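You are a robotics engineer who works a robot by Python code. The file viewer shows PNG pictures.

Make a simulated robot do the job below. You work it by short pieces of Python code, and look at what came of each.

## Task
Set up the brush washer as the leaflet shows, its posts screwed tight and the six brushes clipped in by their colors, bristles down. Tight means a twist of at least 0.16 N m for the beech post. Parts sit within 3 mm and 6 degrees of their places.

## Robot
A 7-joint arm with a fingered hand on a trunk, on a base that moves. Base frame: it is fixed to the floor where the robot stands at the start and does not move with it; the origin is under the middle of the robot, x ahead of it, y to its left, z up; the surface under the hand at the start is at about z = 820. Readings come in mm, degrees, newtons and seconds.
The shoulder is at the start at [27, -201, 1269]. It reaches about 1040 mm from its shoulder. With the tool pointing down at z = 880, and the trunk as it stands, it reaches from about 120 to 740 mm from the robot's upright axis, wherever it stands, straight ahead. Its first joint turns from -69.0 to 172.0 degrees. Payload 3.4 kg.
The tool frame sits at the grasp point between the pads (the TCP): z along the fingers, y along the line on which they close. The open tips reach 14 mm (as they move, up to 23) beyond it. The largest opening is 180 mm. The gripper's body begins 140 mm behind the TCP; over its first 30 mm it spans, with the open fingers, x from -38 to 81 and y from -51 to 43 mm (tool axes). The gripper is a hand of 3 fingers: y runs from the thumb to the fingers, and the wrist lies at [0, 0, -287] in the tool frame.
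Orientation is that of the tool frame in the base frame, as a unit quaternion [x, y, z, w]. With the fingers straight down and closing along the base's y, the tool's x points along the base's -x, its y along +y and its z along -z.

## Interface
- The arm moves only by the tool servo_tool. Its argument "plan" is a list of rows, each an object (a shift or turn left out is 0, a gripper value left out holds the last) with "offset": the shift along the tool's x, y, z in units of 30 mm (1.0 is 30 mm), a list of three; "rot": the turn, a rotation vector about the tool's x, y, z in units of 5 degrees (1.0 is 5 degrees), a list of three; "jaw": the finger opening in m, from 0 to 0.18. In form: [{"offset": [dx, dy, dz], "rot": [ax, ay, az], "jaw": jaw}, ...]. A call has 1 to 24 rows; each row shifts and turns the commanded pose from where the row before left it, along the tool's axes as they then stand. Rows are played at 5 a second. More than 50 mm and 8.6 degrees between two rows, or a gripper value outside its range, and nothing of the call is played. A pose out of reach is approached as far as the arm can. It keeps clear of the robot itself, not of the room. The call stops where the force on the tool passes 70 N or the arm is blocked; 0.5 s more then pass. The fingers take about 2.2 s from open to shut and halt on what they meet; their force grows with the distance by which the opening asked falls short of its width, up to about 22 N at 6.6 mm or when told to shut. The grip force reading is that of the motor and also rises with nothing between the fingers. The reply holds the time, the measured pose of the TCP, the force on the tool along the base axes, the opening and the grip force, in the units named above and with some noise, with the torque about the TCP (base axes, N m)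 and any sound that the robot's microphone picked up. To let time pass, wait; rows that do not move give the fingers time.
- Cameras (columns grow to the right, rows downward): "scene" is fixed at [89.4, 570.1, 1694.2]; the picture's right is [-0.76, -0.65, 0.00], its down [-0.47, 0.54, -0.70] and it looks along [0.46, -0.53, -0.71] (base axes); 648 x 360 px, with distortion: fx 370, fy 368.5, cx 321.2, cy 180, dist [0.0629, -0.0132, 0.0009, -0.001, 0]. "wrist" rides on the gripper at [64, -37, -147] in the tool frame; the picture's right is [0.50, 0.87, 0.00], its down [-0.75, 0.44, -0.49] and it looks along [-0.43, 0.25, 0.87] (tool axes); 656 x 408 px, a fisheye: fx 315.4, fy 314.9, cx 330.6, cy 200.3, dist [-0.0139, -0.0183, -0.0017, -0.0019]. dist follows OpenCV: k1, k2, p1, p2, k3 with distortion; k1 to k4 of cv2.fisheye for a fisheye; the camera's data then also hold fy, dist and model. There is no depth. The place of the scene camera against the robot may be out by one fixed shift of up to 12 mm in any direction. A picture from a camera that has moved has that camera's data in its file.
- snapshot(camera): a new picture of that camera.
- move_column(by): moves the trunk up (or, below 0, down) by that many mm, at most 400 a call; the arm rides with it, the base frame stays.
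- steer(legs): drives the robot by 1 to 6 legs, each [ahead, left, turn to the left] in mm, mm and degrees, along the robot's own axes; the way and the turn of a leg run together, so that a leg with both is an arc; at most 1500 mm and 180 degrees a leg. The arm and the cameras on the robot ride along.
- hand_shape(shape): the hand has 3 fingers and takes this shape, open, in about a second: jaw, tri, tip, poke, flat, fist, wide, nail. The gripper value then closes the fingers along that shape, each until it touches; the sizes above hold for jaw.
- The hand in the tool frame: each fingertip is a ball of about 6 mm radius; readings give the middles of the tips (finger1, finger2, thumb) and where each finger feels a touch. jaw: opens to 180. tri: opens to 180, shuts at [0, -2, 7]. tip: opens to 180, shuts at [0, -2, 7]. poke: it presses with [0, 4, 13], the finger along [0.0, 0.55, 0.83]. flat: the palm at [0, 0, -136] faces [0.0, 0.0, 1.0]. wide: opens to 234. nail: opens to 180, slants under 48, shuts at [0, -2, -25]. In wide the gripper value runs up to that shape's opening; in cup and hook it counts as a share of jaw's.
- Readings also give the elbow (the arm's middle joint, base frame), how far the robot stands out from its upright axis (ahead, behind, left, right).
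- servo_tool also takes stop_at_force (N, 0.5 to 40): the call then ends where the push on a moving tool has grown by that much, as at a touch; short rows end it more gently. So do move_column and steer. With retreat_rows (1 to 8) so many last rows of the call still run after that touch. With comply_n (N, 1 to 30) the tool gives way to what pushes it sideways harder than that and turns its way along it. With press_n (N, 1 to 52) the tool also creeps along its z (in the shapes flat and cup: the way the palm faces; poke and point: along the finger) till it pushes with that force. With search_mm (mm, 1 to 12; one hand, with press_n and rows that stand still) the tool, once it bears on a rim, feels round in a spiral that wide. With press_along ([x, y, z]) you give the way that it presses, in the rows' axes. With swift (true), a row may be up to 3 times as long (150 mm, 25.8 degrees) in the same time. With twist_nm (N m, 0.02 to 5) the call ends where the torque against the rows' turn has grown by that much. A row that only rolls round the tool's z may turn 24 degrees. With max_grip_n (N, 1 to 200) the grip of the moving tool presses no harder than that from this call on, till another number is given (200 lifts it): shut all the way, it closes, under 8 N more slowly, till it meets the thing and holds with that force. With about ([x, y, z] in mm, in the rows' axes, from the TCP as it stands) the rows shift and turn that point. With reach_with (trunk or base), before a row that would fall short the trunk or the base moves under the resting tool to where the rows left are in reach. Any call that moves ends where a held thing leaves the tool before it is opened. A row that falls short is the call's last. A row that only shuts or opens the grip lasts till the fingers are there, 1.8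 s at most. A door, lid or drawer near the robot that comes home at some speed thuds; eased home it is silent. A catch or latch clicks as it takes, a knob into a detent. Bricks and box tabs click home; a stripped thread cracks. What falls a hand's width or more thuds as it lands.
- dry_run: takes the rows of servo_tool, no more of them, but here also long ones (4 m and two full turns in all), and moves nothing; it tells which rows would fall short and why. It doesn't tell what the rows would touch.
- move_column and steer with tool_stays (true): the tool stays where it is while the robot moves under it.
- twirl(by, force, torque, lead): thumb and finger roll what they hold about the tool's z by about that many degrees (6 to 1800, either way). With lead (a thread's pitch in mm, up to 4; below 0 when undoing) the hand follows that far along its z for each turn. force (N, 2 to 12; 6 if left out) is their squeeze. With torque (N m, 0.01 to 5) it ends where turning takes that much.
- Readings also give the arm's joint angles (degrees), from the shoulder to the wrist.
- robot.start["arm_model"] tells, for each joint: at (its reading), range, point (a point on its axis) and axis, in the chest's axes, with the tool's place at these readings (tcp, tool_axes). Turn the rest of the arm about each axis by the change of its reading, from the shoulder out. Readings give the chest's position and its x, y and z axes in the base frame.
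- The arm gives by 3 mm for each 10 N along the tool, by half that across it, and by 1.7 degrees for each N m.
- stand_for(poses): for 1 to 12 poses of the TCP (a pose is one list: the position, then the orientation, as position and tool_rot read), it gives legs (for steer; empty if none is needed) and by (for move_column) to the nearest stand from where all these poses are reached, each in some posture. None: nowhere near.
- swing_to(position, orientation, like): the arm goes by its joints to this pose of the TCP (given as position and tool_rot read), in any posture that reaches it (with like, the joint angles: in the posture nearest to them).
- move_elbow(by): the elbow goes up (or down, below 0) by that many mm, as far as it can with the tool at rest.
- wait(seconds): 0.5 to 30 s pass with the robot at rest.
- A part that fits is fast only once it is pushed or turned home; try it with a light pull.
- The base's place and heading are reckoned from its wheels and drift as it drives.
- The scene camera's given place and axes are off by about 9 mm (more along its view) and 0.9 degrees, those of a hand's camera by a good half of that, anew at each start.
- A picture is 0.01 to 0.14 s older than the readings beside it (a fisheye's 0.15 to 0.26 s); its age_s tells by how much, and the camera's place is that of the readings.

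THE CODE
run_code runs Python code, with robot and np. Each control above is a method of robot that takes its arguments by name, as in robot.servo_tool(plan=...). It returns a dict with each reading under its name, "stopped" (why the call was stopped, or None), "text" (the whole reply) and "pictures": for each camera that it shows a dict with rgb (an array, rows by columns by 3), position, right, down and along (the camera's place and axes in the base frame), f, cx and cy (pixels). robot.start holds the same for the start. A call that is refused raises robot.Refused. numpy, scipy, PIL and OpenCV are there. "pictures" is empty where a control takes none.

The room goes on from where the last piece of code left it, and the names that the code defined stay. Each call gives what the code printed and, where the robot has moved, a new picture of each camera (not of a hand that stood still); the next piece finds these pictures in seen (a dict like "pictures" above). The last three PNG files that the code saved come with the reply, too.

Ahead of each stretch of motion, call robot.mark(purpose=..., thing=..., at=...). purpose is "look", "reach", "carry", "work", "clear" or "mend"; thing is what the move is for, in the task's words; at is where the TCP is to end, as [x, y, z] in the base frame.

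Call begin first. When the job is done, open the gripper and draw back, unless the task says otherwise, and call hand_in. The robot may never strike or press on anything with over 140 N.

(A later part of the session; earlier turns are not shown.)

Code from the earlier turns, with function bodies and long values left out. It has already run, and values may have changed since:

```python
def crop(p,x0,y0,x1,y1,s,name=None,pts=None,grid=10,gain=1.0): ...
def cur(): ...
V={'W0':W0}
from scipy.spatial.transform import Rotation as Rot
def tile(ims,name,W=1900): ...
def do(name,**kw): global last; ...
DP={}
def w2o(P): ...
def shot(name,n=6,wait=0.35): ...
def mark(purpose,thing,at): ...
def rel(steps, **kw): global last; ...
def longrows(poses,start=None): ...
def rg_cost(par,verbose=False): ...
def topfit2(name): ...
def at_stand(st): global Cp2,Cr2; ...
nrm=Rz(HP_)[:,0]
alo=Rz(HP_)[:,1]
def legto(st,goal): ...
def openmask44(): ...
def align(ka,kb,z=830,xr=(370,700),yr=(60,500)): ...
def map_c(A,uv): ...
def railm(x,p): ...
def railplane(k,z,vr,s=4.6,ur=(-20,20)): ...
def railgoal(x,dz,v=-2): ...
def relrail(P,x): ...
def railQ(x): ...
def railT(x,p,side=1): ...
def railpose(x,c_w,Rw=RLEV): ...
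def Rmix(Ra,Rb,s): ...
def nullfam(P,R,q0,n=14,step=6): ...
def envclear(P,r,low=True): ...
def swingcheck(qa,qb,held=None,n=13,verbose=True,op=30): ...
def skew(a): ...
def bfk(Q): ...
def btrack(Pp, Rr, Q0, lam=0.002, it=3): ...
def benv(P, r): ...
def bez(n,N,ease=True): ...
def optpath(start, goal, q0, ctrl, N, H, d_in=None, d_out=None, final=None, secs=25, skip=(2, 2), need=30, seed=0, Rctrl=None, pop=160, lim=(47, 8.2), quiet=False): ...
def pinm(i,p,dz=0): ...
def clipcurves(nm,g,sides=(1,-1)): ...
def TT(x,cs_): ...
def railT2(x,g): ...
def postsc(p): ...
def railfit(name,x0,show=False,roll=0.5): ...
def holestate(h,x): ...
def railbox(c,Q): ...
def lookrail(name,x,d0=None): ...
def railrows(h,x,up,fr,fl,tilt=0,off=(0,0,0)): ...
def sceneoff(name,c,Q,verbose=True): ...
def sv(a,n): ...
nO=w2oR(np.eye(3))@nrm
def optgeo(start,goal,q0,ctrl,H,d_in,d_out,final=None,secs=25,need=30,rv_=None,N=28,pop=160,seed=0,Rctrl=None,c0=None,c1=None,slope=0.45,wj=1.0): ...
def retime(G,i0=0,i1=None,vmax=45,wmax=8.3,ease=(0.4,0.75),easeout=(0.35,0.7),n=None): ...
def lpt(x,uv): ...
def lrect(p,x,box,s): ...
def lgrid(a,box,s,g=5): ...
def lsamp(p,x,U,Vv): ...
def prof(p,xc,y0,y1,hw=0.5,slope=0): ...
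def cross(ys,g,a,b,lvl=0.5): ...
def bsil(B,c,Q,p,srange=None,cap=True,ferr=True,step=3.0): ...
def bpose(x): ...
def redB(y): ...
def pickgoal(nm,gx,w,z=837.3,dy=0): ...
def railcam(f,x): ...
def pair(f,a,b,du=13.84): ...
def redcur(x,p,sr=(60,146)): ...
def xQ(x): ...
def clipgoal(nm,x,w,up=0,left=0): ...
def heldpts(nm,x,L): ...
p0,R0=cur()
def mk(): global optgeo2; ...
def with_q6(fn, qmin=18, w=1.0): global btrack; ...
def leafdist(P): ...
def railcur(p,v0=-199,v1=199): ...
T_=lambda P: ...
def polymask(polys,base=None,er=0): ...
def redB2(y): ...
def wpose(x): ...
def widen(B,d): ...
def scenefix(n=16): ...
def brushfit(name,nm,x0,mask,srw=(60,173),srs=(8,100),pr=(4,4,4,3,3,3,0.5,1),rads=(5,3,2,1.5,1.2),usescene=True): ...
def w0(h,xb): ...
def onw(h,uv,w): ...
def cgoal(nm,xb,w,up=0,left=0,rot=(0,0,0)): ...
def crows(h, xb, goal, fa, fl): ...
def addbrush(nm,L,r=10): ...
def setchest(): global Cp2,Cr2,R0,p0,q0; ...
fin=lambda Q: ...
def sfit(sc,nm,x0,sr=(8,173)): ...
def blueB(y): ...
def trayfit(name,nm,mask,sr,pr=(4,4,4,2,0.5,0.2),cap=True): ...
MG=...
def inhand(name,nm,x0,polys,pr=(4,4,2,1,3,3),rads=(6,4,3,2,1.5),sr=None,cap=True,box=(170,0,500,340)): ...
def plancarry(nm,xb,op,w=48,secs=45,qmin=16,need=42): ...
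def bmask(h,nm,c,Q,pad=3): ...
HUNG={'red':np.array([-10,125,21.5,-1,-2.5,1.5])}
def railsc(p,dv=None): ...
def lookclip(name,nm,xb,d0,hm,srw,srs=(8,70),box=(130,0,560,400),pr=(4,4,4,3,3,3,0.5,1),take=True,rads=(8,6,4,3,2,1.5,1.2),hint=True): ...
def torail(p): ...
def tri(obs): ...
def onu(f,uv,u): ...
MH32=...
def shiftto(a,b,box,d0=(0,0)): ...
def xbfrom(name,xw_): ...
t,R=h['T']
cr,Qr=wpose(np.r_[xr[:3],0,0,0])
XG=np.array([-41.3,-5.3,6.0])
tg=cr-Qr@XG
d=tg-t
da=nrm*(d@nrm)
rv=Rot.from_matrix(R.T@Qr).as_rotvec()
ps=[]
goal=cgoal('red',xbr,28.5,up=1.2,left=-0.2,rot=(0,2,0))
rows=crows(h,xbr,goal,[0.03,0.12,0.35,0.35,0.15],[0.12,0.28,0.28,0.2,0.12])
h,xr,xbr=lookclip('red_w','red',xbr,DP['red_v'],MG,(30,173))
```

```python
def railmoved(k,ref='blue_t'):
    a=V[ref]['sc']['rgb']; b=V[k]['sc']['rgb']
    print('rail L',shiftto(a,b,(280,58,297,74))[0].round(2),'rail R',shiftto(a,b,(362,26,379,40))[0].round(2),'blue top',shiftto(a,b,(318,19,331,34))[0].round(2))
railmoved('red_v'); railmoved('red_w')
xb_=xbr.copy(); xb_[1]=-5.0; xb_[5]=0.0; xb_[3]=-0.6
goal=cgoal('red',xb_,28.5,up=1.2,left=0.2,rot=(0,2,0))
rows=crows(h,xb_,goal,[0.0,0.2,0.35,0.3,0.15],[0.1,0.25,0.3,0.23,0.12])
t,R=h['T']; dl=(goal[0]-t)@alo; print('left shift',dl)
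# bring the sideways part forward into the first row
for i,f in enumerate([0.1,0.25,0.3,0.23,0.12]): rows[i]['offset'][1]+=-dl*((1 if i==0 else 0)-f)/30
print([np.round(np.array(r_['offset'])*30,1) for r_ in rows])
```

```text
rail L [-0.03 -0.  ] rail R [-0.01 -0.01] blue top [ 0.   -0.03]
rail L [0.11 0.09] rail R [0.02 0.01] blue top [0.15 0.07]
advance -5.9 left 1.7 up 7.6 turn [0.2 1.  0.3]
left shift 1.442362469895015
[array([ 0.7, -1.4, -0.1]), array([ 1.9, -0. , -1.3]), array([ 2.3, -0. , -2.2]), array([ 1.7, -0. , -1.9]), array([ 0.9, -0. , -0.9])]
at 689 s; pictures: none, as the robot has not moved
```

```python
mark('mend','red brush',w2o(goal[0]))
r=do('servo_tool',plan=rows+[{},{}],stop_at_force=2.5)
h,xr,xbr=lookclip('red_x','red',xb_,DP['red_w'],MG,(30,173)); railmoved('red_x')
```

```text
t 690.6 stopped: None | pos [777.8, -213.6, 1139.9] z [ 0.996 -0.086  0.027] y [-0.086 -0.996 -0.003] F [-0.3, -0.2, -0.3] T [0.0, 0.04, 0.04] open 21.7 gf 7.4
   q [14.0, 28.1, 9.9, 112.5, -154.3, 35.5, -85.6] tips [[6.5, 8.0, 4.6], [-8.0, 7.9, 4.6], [-0.8, -16.7, 7.1]]
    {'mean force': [-0.12, -0.14, -0.59], 'touch': [[7.4, 3.7, 4.7], [-8.2, 2.9, 4.9], [0.3, -13.1, 6.0]], "joints allow a turn about the tool's z of": [330.0, -110.0]}
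red_x pose corr [ 0.26 -2.46 -2.59 -0.05 -0.12 -0.25]
scene shift [ 0.48 -1.45]
clip point: up -0.0 left -0.1 w 26.8 | roll -3.5, top toward me 2.6, top to the right -1.5 | widths [0.1 1.2] 
 in hand [-41.3  -4.4   5.9  -3.9   0.9  -1.6]
rail L [0.06 0.08] rail R [ 0.04 -0.02] blue top [0.1  0.02]
at 691 s; pictures: scene, wrist, a.png
```

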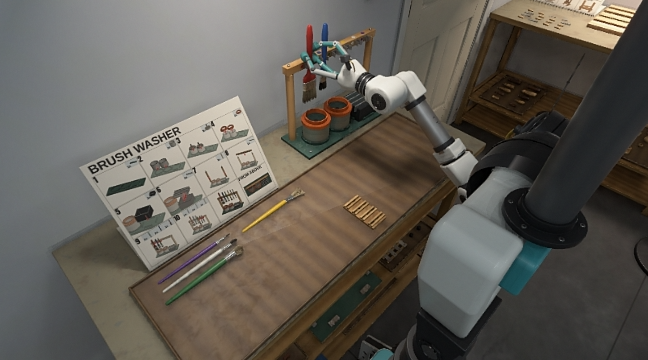

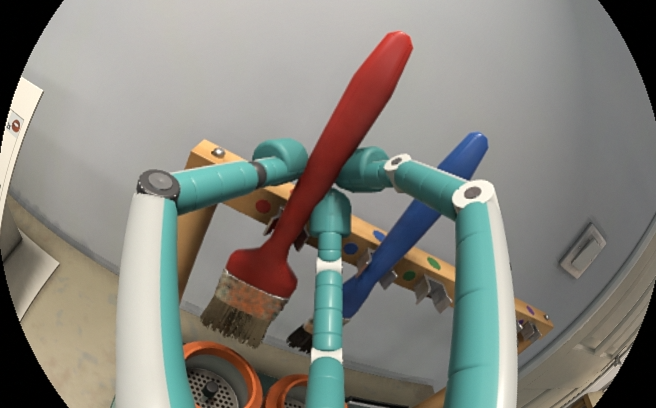

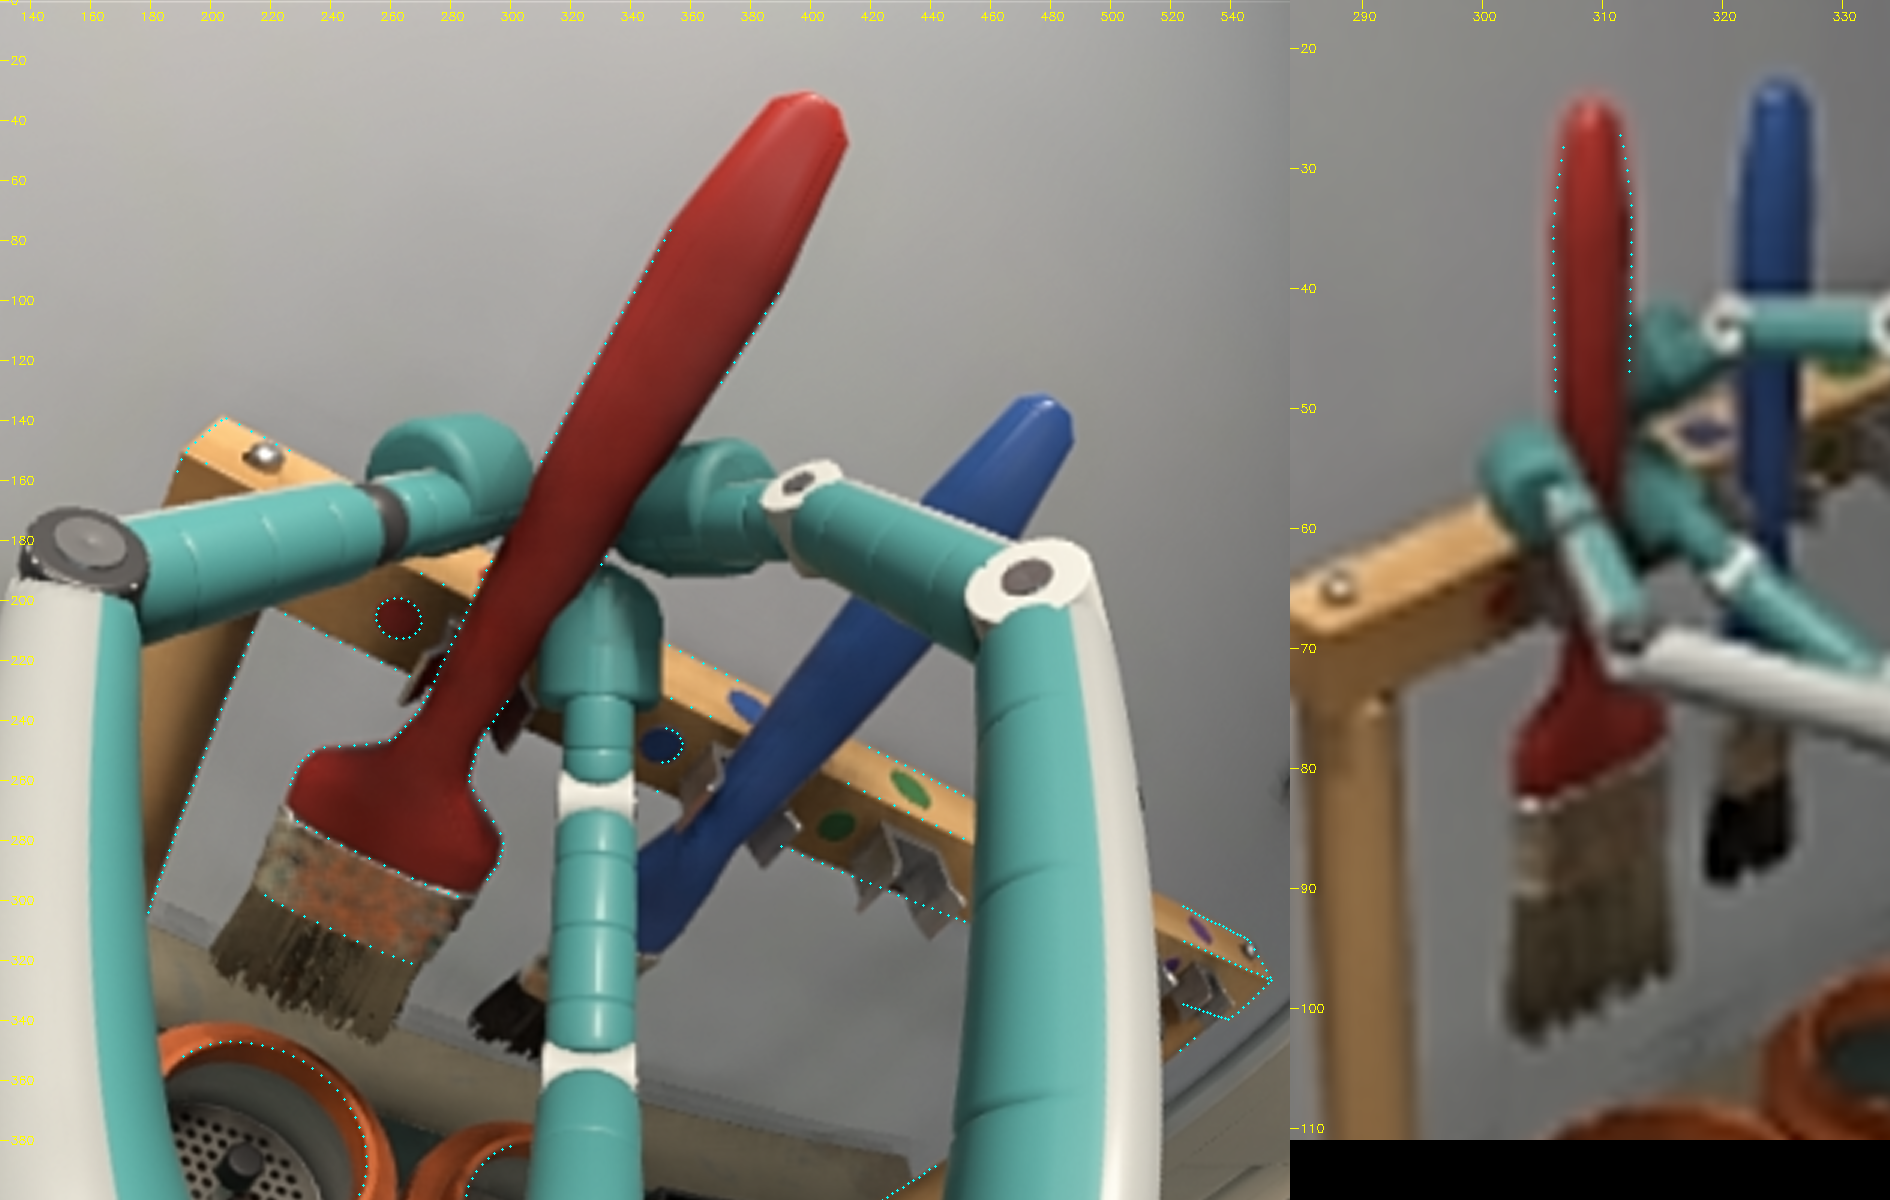

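```python
goal=cgoal('red',xbr,19.6,up=1.4,left=0.0,rot=(0,1.5,-0.3))
rows=crows(h,xbr,goal,[0.05,0.25,0.3,0.2,0.12,0.08],[0.5,0.5,0,0,0,0])
mark('mend','red brush',w2o(goal[0]))
r=do('servo_tool',plan=rows+[{},{},{}],stop_at_force=2.5)
h,xr,xbr=lookclip('red_y','red',xbr,DP['red_x'],MG,(30,173)); railmoved('red_y')
```

```text
advance 7.2 left 0.1 up 1.4 turn [ 3.5 -1.1  1.2]
t 692.6 stopped: None | pos [787.1, -215.4, 1142.8] z [ 1.   -0.02  0.01] y [-0.02 -1.   -0.02] F [-0.5, 0.1, -0.5] T [0.0, 0.01, 0.01] open 21.5 gf 8.0
   q [15.3, 33.8, 7.6, 108.9, -146.3, 33.1, -86.3] tips [[6.5, 8.0, 4.6], [-7.4, 8.0, 5.6], [-0.8, -16.7, 7.1]]
    {'mean force': [-0.04, 0.03, -0.26], 'touch': [[6.8, 3.1, 4.5], [-7.0, 2.3, 4.6], [0.3, -14.1, 5.7]], "joints allow a turn about the tool's z of": [330.0, -120.0]}
red_y pose corr [ 0.1  -3.23 -2.24 -0.2   0.14 -0.22]
scene shift [ 0.51 -1.31]
clip point: up 2.5 left -0.0 w 21.6 | roll 0.1, top toward me -0.3, top to the right 0.3 | widths [0.1 1.6] 
 in hand [-41.2  -5.    4.6  -4.   -0.8  -0.7]
rail L [0.06 0.06] rail R [ 0.06 -0.04] blue top [ 0.09 -0.04]
at 693 s; pictures: scene, wrist, a.png
```

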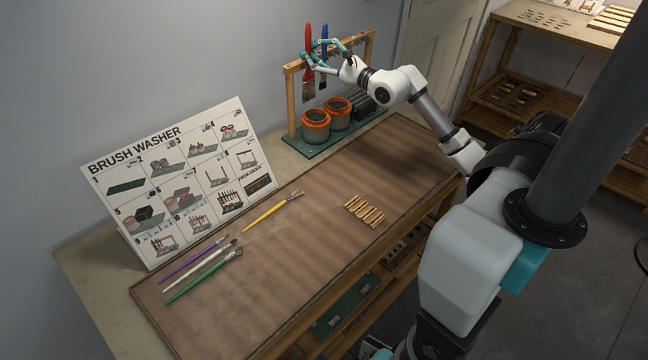

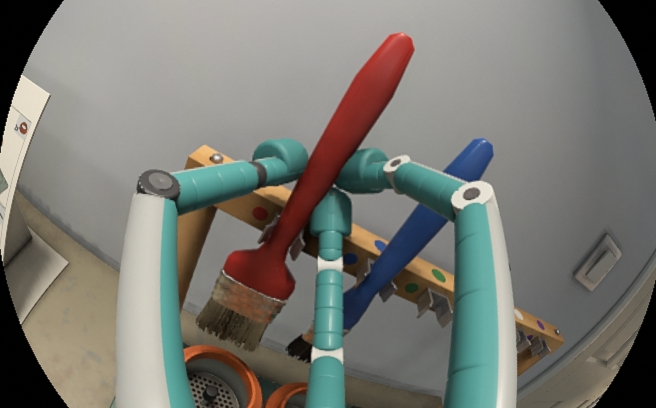

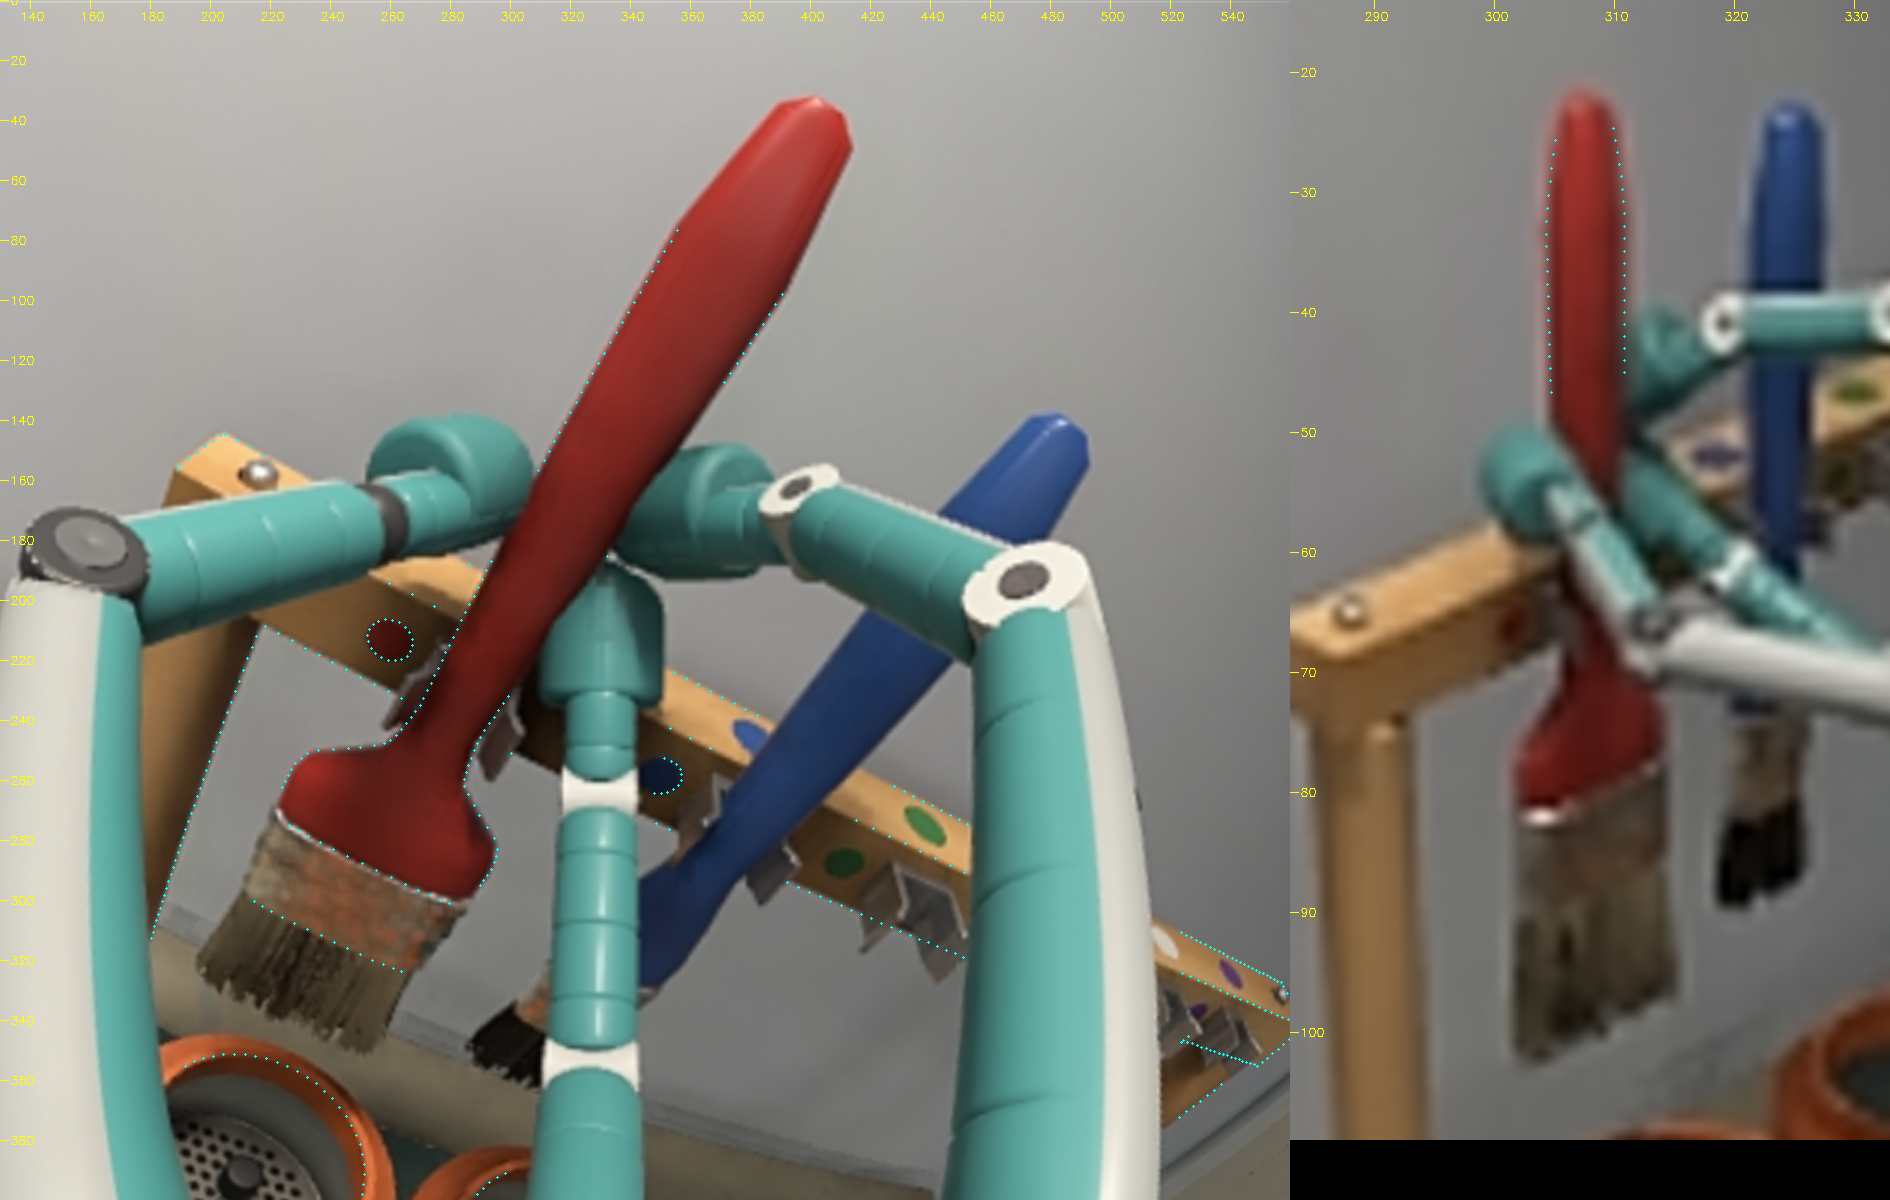

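```python
setchest(); mark('mend','red brush',p0+nO*2+[0,0,-1.7])
r=rel([np.array([0,0,-1.2]),nO*0.7+[0,0,-0.5],nO*0.7,nO*0.6,[0,0,0],[0,0,0],[0,0,0]],stop_at_force=3)
h,xr,xbr=lookclip('red_z','red',xbr,DP['red_y'],MG,(30,173)); railmoved('red_z')
```

```text
t 694.2 stopped: None | pos [788.7, -214.0, 1140.6] z [ 1.    -0.021  0.008] y [-0.021 -1.    -0.018] F [0.2, -0.6, 0.3] T [-0.01, 0.02, 0.0] open 21.5 gf 7.3
   q [15.4, 33.6, 7.3, 108.4, -146.5, 32.6, -86.5] tips [[6.5, 8.0, 4.6], [-5.7, 8.0, 5.5], [-0.8, -16.7, 7.1]]
    {'mean force': [-0.48, 0.1, 0.2], 'touch': [[6.7, 3.0, 4.7], [-6.4, 2.9, 4.7], [-0.6, -14.6, 5.8]], "joints allow a turn about the tool's z of": [330.0, -120.0]}
red_z pose corr [-0.71 -2.5  -2.7  -0.08  0.04 -0.27]
scene shift [ 0.42 -1.48]
clip point: up -0.2 left -0.1 w 21.3 | roll 0.2, top toward me -3.5, top to the right -0.6 | widths [0.1 1.6] 
 in hand [-41.5  -4.4   2.9  -3.9  -4.1  -1.5]
rail L [0.02 0.05] rail R [ 0.05 -0.04] blue top [ 0.07 -0.08]
at 694 s; pictures: scene, wrist, a.png
```

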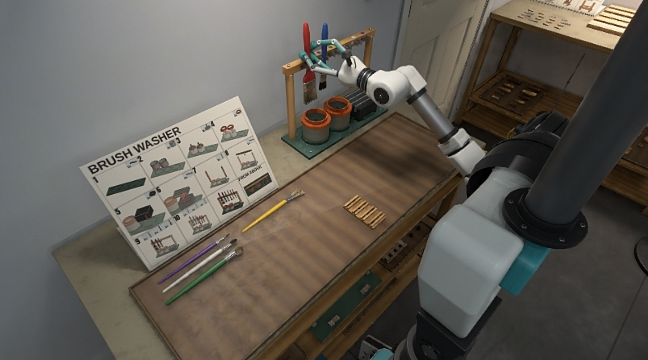

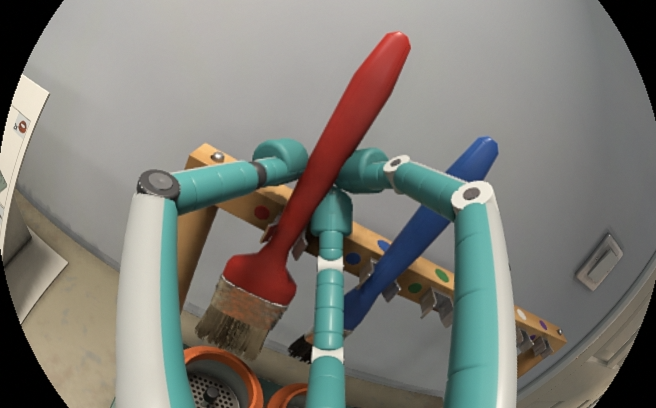

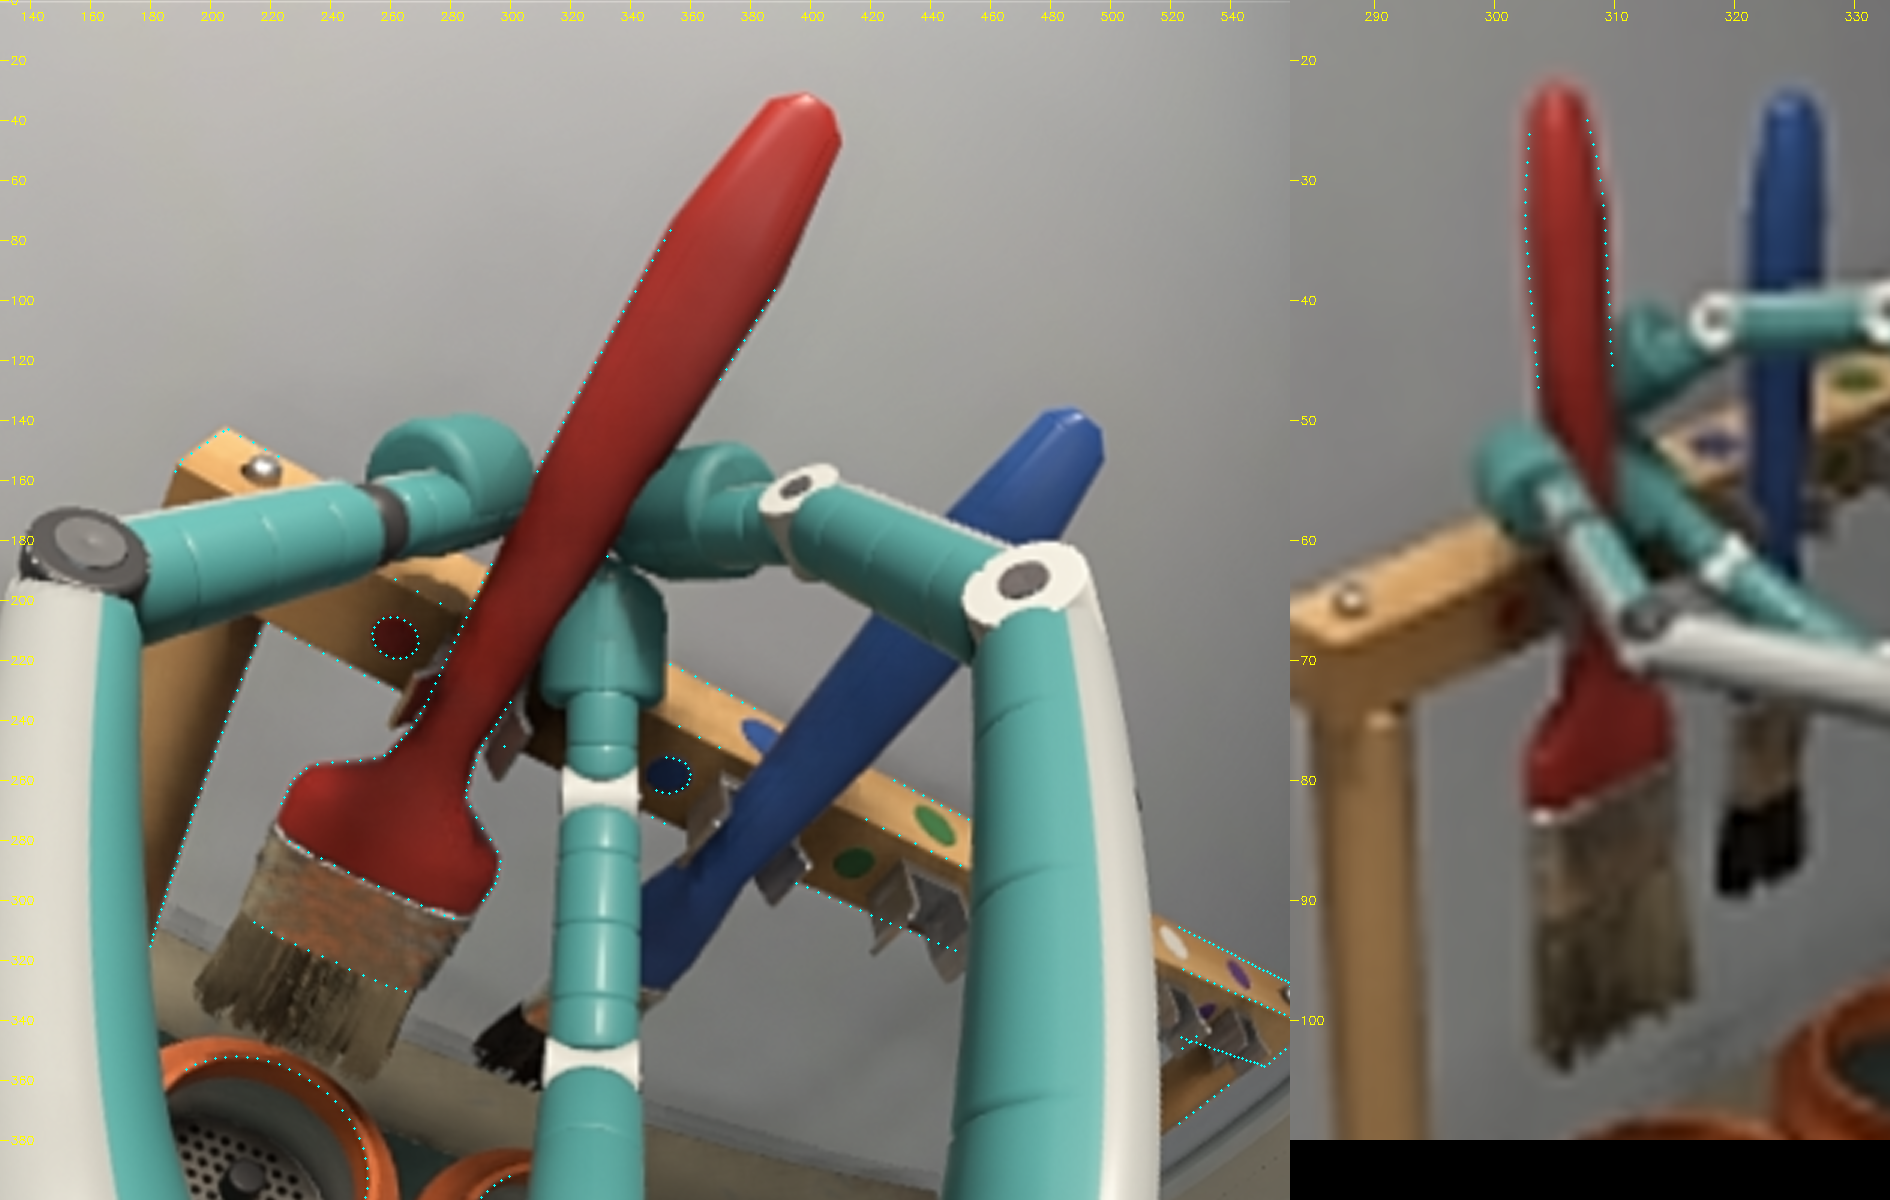

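```python
for k in ['red_g','red_g2','red_l','red_h','red_i','red_j','red_k','blue_g','blue_i','blue_j','blue_k','blue_l','blue_n','blue_o','blue_p','blue_q','blue_r','blue_s','red_v','red_w','red_x','red_y','red_z']:
    rd=V[k]['rd']; print(k,'gf',rd['gripper_force'],'op',rd['opening'],'tips',rd['fingertips'],'touch',rd.get('touch'),'F',rd.get('mean force',rd['force']))
ims=[crop(V[k],200,0,460,330,2.2,grid=0) for k in ('red_g2','red_l','blue_l')]+[crop(V[k],200,0,460,330,2.2,grid=0) for k in ('red_j','red_k','red_s')]
tile(ims,'a.png',W=1800)
```

```text
red_g gf 0.1 op 18.8 tips [[9.2, 6.3, 8.0], [-12.3, 8.3, 8.2], [0.3, -19.8, 7.2]] touch [[9.6, 1.3, 8.2], None, [0.1, -15.4, 7.1]] F [-0.3, -0.4, 0.7]
red_g2 gf 7.9 op 16.7 tips [[4.6, 5.0, 6.8], [-8.2, 5.1, 5.9], [0.3, -19.8, 7.2]] touch [[4.6, 0.9, 7.2], [-7.7, 1.0, 5.7], [0.4, -16.1, 6.5]] F [0.4, -0.25, 0.14]
red_l gf 11.7 op 17.3 tips [[3.3, 5.1, 7.5], [-6.6, 4.2, 4.9], [-0.1, -19.0, 6.6]] touch [[1.1, 1.5, 6.2], None, [-1.0, -15.6, 6.8]] F [-0.1, -0.2, -0.9]
red_h gf 13.2 op 50.5 tips [[10.1, 17.0, 2.6], [-11.1, 16.6, 4.3], [-0.2, -37.2, 6.4]] touch [[9.6, 14.5, 3.2], [-13.8, 15.0, 4.8], [0.3, -34.0, 7.7]] F [-0.02, -0.26, 0.06]
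red_i gf 15.0 op 51.5 tips [[11.3, 15.1, 4.2], [-11.8, 14.2, 3.4], [-0.4, -38.2, 7.8]] touch [[10.8, 11.9, 4.5], [-12.6, 13.0, 3.6], [0.1, -36.4, 6.4]] F [-0.3, 0.0, -0.3]
red_j gf 14.8 op 51.6 tips [[11.3, 15.1, 4.2], [-12.7, 14.1, 3.2], [-0.4, -38.2, 7.8]] touch [[10.8, 12.1, 4.3], [-13.1, 12.1, 3.8], [0.6, -37.0, 6.5]] F [0.2, -0.3, -1.3]
red_k gf 14.8 op 51.5 tips [[11.3, 15.1, 4.2], [-12.7, 14.1, 3.2], [-0.4, -38.2, 7.8]] touch [[11.5, 12.8, 4.3], [-13.0, 12.1, 3.6], [-0.4, -37.4, 6.7]] F [-1.6, -0.1, -2.5]
blue_g gf 6.8 op 22.7 tips [[9.8, 8.5, 6.3], [-9.9, 7.7, 5.1], [0.0, -17.4, 7.2]] touch [[10.0, 3.7, 6.2], [-10.7, 3.0, 5.5], [0.0, -12.7, 6.5]] F [0.35, 0.3, -0.35]
blue_i gf 6.2 op 22.7 tips [[11.1, 6.9, 6.3], [-11.1, 7.2, 5.3], [0.5, -18.8, 7.0]] touch [[11.4, 3.4, 5.9], [-10.5, 1.7, 7.0], [-0.1, -13.8, 7.0]] F [-0.3, -0.2, -0.2]
blue_j gf 6.3 op 23.0 tips [[11.1, 6.9, 6.3], [-11.1, 7.2, 5.3], [0.5, -18.8, 7.0]] touch [[10.8, 1.9, 5.7], [-12.4, 4.1, 6.5], [0.0, -14.0, 6.7]] F [-1.3, -0.3, 0.3]
blue_k gf 6.7 op 21.4 tips [[8.9, 8.0, 6.2], [-9.6, 6.6, 4.9], [0.5, -18.8, 7.0]] touch [[10.3, 2.9, 5.0], [-12.6, 5.1, 5.8], [-0.3, -14.6, 7.7]] F [-3.0, 2.1, -0.1]
blue_l gf 6.7 op 21.8 tips [[9.0, 7.1, 6.2], [-9.6, 6.6, 4.9], [0.0, -18.7, 7.1]] touch [[8.9, 2.9, 6.3], [-10.8, 2.1, 5.5], [0.3, -13.3, 7.2]] F [-1.9, 0.6, -1.5]
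blue_n gf 6.1 op 22.8 tips [[11.2, 6.9, 5.3], [-9.7, 6.8, 5.9], [0.0, -18.9, 6.3]] touch [[11.5, 2.0, 5.6], [-9.8, 3.6, 6.5], [0.5, -14.5, 6.4]] F [-0.04, -1.2, 0.16]
blue_o gf 6.4 op 26.0 tips [[10.9, 6.9, 5.8], [-10.5, 7.5, 4.2], [0.3, -19.0, 5.4]] touch [[11.3, 2.1, 6.4], [-9.9, 3.7, 5.2], [-0.2, -15.0, 6.1]] F [-2.05, -0.77, 0.0]
blue_p gf 6.4 op 24.7 tips [[11.9, 7.2, 6.0], [-10.5, 7.5, 4.2], [0.2, -17.9, 5.6]] touch [[12.2, 1.5, 6.3], [-10.4, 3.4, 4.6], [-0.5, -14.9, 6.2]] F [-1.95, -1.08, 1.23]
blue_q gf 6.2 op 25.1 tips [[12.2, 7.8, 6.0], [-11.2, 7.3, 5.7], [-0.3, -19.3, 6.5]] touch [[10.9, 1.6, 5.5], [-10.8, 2.6, 6.0], [-0.1, -14.7, 5.4]] F [-0.61, -0.13, 0.15]
blue_r gf 6.7 op 25.0 tips [[12.2, 7.8, 6.0], [-11.2, 7.3, 5.7], [-0.3, -19.3, 6.5]] touch [[10.9, 1.3, 5.7], [-11.0, 2.0, 6.2], [-0.3, -15.0, 6.0]] F [-1.09, 0.07, 0.01]
blue_s gf 6.7 op 25.4 tips [[12.2, 7.8, 6.0], [-10.2, 5.9, 5.9], [-0.3, -19.3, 6.5]] touch [[10.7, 2.2, 5.6], [-11.6, 2.2, 5.6], [0.4, -14.8, 5.9]] F [-4.0, 0.58, 0.84]
red_v gf 7.9 op 21.7 tips [[9.4, 8.3, 6.5], [-10.3, 6.7, 4.8], [0.4, -17.8, 7.0]] touch [[9.8, 3.6, 5.7], [-9.0, 2.5, 4.4], [0.3, -13.9, 7.7]] F [0.13, -0.01, 0.08]
red_w gf 7.3 op 21.9 tips [[9.4, 6.1, 4.9], [-10.4, 6.0, 4.7], [-0.5, -19.3, 6.9]] touch [[10.2, 1.8, 5.8], [-9.6, 1.7, 6.5], [0.0, -15.6, 6.2]] F [0.2, -0.2, -1.9]
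red_x gf 7.4 op 21.7 tips [[6.5, 8.0, 4.6], [-8.0, 7.9, 4.6], [-0.8, -16.7, 7.1]] touch [[7.4, 3.7, 4.7], [-8.2, 2.9, 4.9], [0.3, -13.1, 6.0]] F [-0.12, -0.14, -0.59]
red_y gf 8.0 op 21.5 tips [[6.5, 8.0, 4.6], [-7.4, 8.0, 5.6], [-0.8, -16.7, 7.1]] touch [[6.8, 3.1, 4.5], [-7.0, 2.3, 4.6], [0.3, -14.1, 5.7]] F [-0.04, 0.03, -0.26]
red_z gf 7.3 op 21.5 tips [[6.5, 8.0, 4.6], [-5.7, 8.0, 5.5], [-0.8, -16.7, 7.1]] touch [[6.7, 3.0, 4.7], [-6.4, 2.9, 4.7], [-0.6, -14.6, 5.8]] F [-0.48, 0.1, 0.2]
at 694 s; pictures: a.png
```

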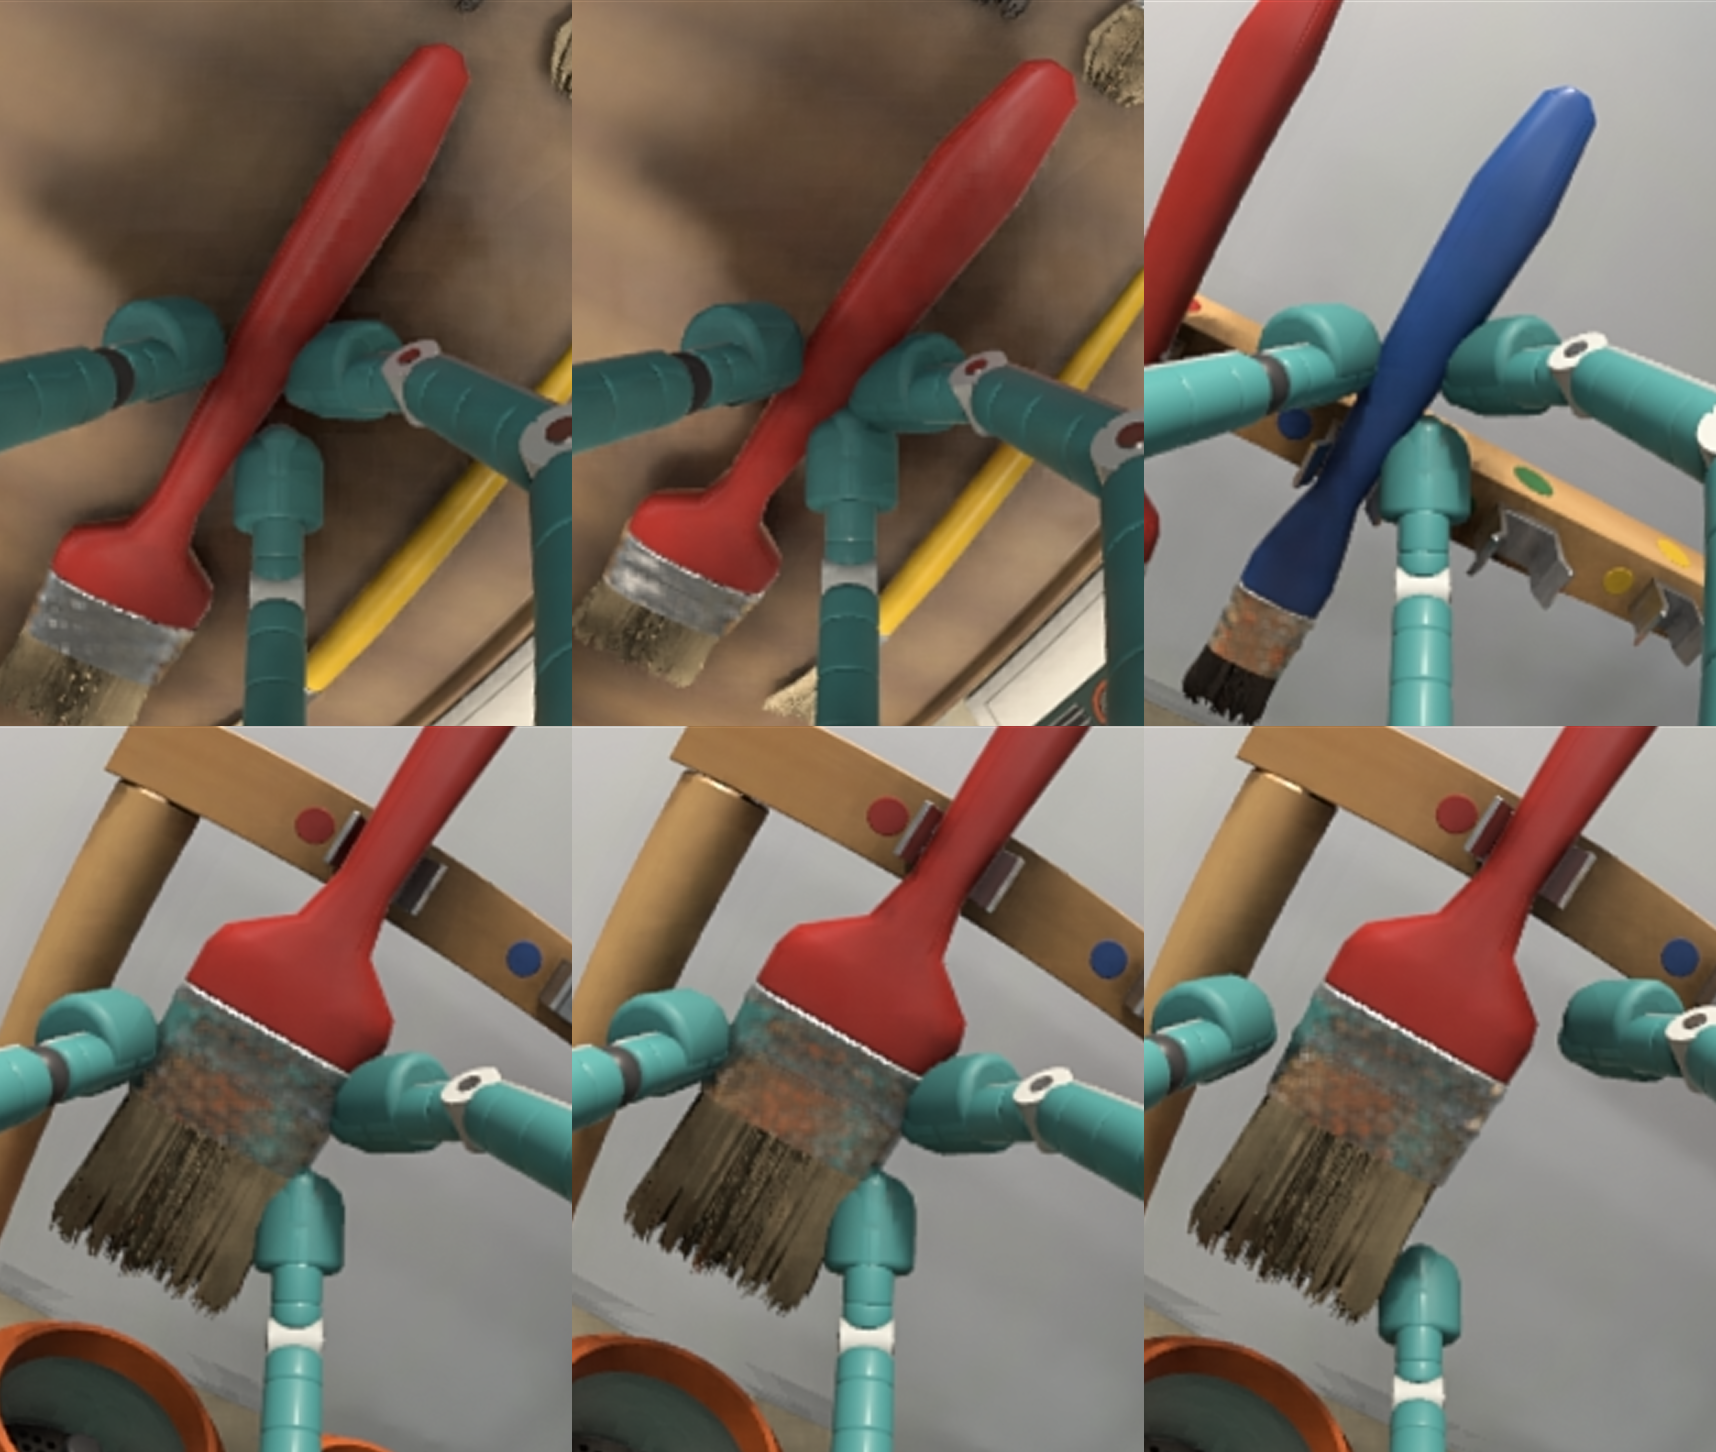

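```python
xb_=xbr.copy(); xb_[5]=-1.0
t,R=h['T']
g1=cgoal('red',xb_,33.5,up=0.0,left=0.0,rot=(0,0.8,0)); g2=cgoal('red',xb_,19.8,up=0.0,left=0.0,rot=(0,0.8,0))
rows=crows(h,xb_,g1,[0.2,0.35,0.3,0.15],[0.25,0.35,0.3,0.1])+crows({'T':g1},xb_,g2,[0.2,0.3,0.22,0.13,0.09,0.06],[1,0,0,0,0,0])
mark('mend','red brush',w2o(g2[0]))
r=do('servo_tool',plan=rows+[{},{},{}],stop_at_force=3)
h,xr,xbr=lookclip('red_A','red',xb_,DP['red_z'],MG,(30,173)); railmoved('red_A')
```

```text
advance -12.2 left 0.1 up 0.2 turn [-0.1  4.3 -0.2]
advance 13.7 left 0.0 up 0.0 turn [0. 0. 0.]
t 697.0 stopped: None | pos [786.0, -213.5, 1141.0] z [ 0.995 -0.026  0.092] y [-0.025 -0.999 -0.021] F [-0.7, -0.8, 0.6] T [-0.01, 0.01, -0.02] open 21.4 gf 7.9
   q [13.5, 32.4, 7.2, 107.4, -147.2, 25.3, -87.3] tips [[6.5, 8.0, 4.6], [-5.7, 8.0, 5.5], [-0.8, -16.7, 7.1]]
    {'mean force': [-0.81, -0.49, -0.23], 'touch': [[7.0, 3.0, 5.2], [-5.5, 2.9, 4.9], [0.2, -13.7, 6.0]], "joints allow a turn about the tool's z of": [330.0, -110.0]}
red_A pose corr [ 0.29 -2.63 -2.04 -0.22 -0.04 -0.22]
scene shift [ 0.41 -1.34]
clip point: up 1.8 left 0.1 w 21.2 | roll -0.4, top toward me -0.3, top to the right -0.7 | widths [0.1 1.7] 
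 in hand [-41.3  -4.1   1.6  -4.2  -5.6  -1.9]
rail L [0.03 0.05] rail R [ 0.05 -0.04] blue top [ 0.06 -0.06]
at 697 s; pictures: scene, wrist, a.png
```

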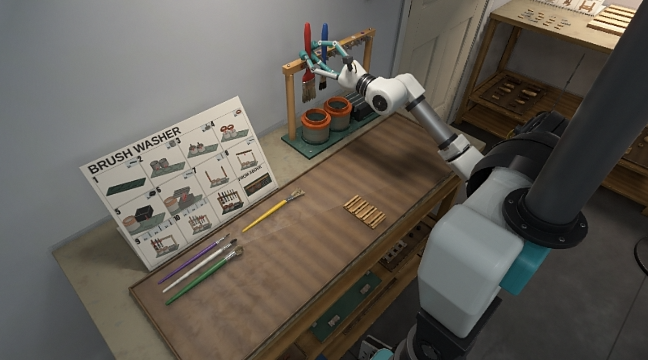

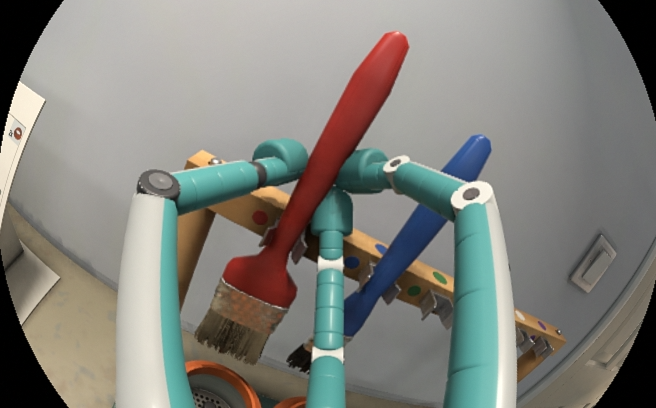

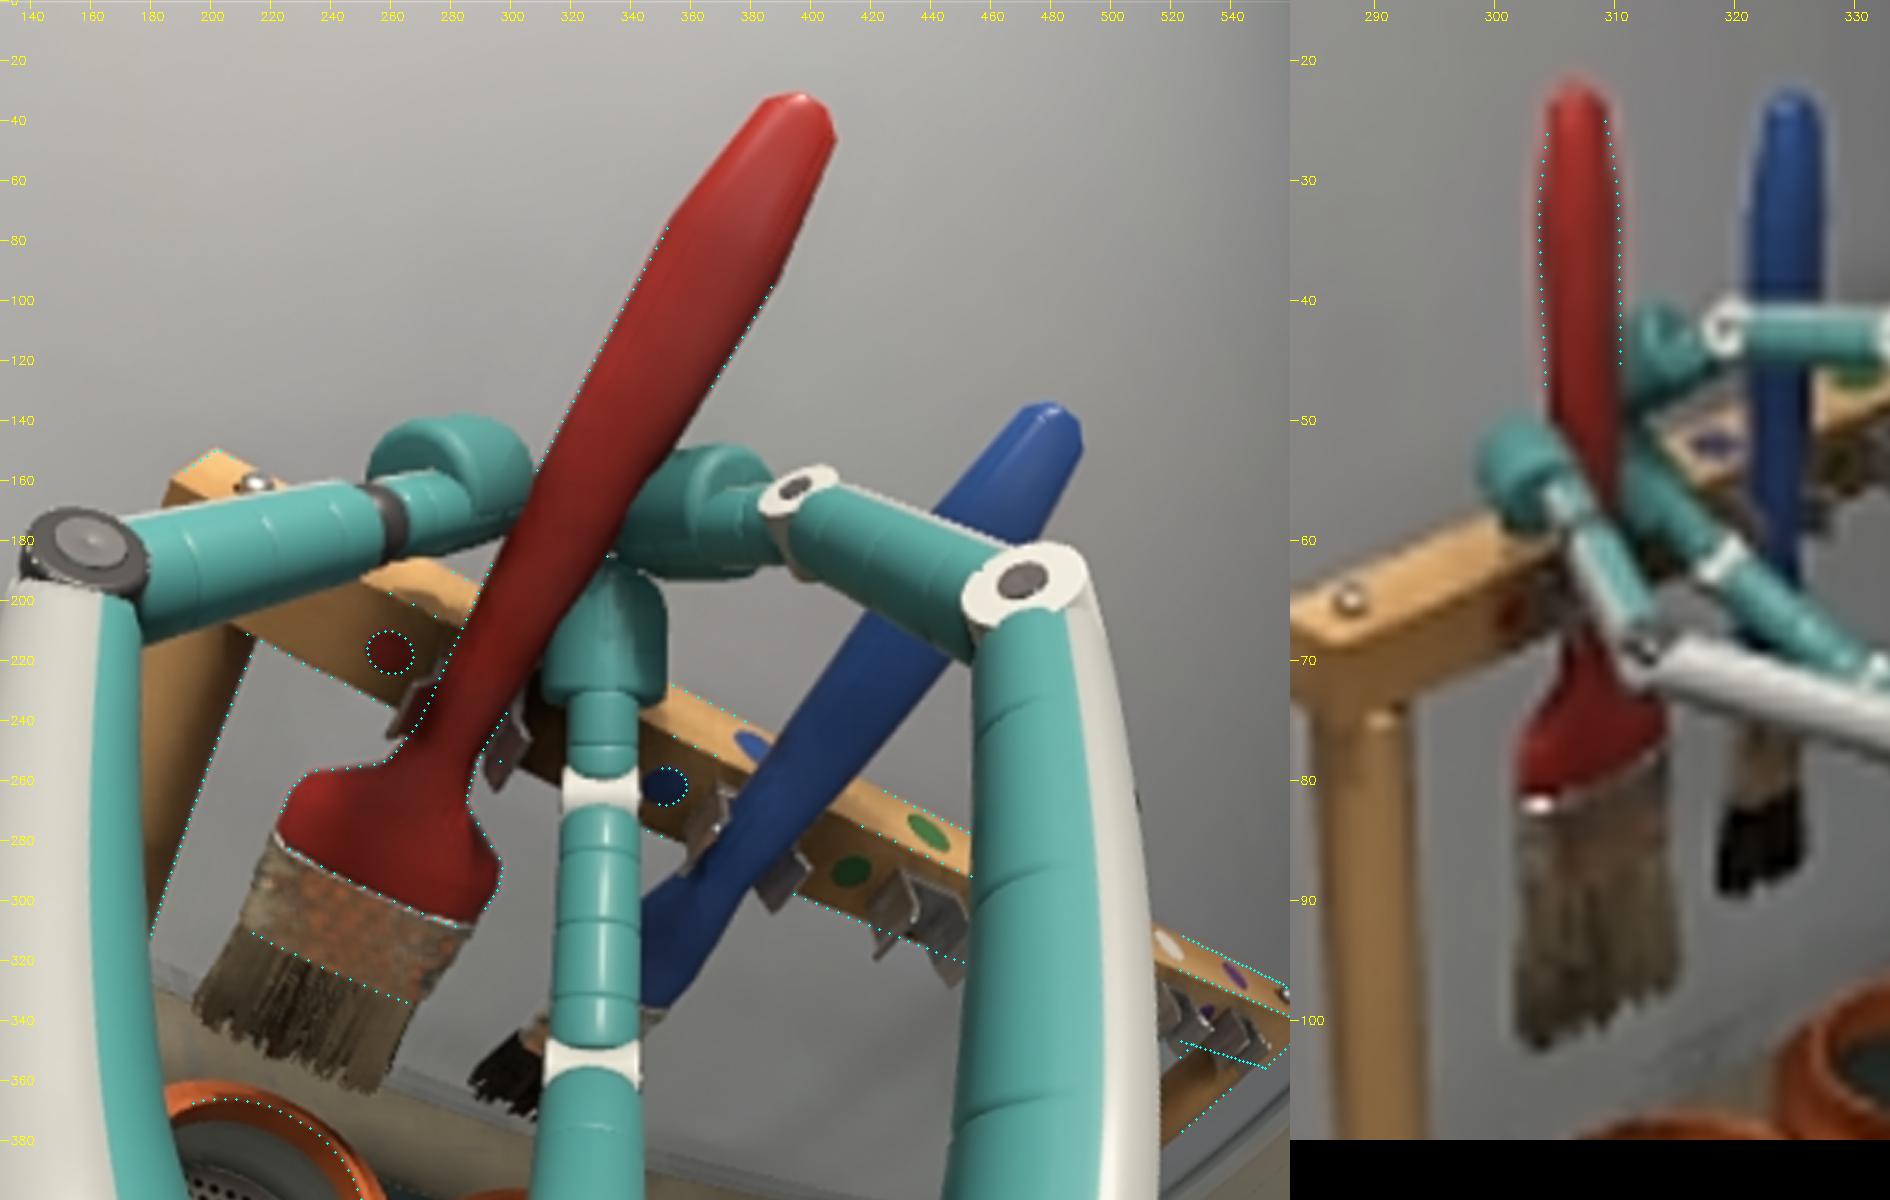

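```python
setchest(); mark('mend','red brush',p0+nO*1.5+[0,0,-0.8])
rows=[{'offset':(R0.T@(nO*0.5+[0,0,-0.4*(i<2)])/30).tolist(),'rot':[0,0.8/5,0]} for i in range(3)]
r=do('servo_tool',plan=rows+[{},{},{},{}],stop_at_force=3.5)
h,xr,xbr=lookclip('red_B','red',xbr,DP['red_A'],MG,(30,173)); railmoved('red_B')
```

```text
t 698.6 stopped: None | pos [788.9, -214.4, 1141.5] z [ 0.991 -0.027  0.134] y [-0.024 -0.999 -0.021] F [-0.2, -0.1, 0.1] T [-0.03, 0.03, 0.0] open 21.3 gf 8.0
   q [13.0, 32.3, 6.5, 106.0, -147.1, 21.0, -87.7] tips [[6.5, 8.0, 4.6], [-5.4, 8.3, 4.2], [-0.8, -16.7, 7.1]]
    {'mean force': [-0.6, -0.07, -0.45], 'touch': [[5.8, 2.2, 5.3], [-6.5, 4.2, 5.3], [-0.5, -13.8, 6.7]], "joints allow a turn about the tool's z of": [340.0, -110.0]}
red_B pose corr [-0.12 -2.35 -2.28 -0.1  -0.23 -0.07]
scene shift [ 0.39 -1.47]
clip point: up 1.2 left 0.0 w 20.9 | roll 0.1, top toward me -1.3, top to the right -0.3 | widths [0.1 2. ] 
 in hand [-41.2  -4.4  -0.6  -3.8  -9.1  -1.6]
rail L [-0.09 -0.02] rail R [ 0.06 -0.06] blue top [-0.04 -0.08]
at 699 s; pictures: scene, wrist, a.png
```

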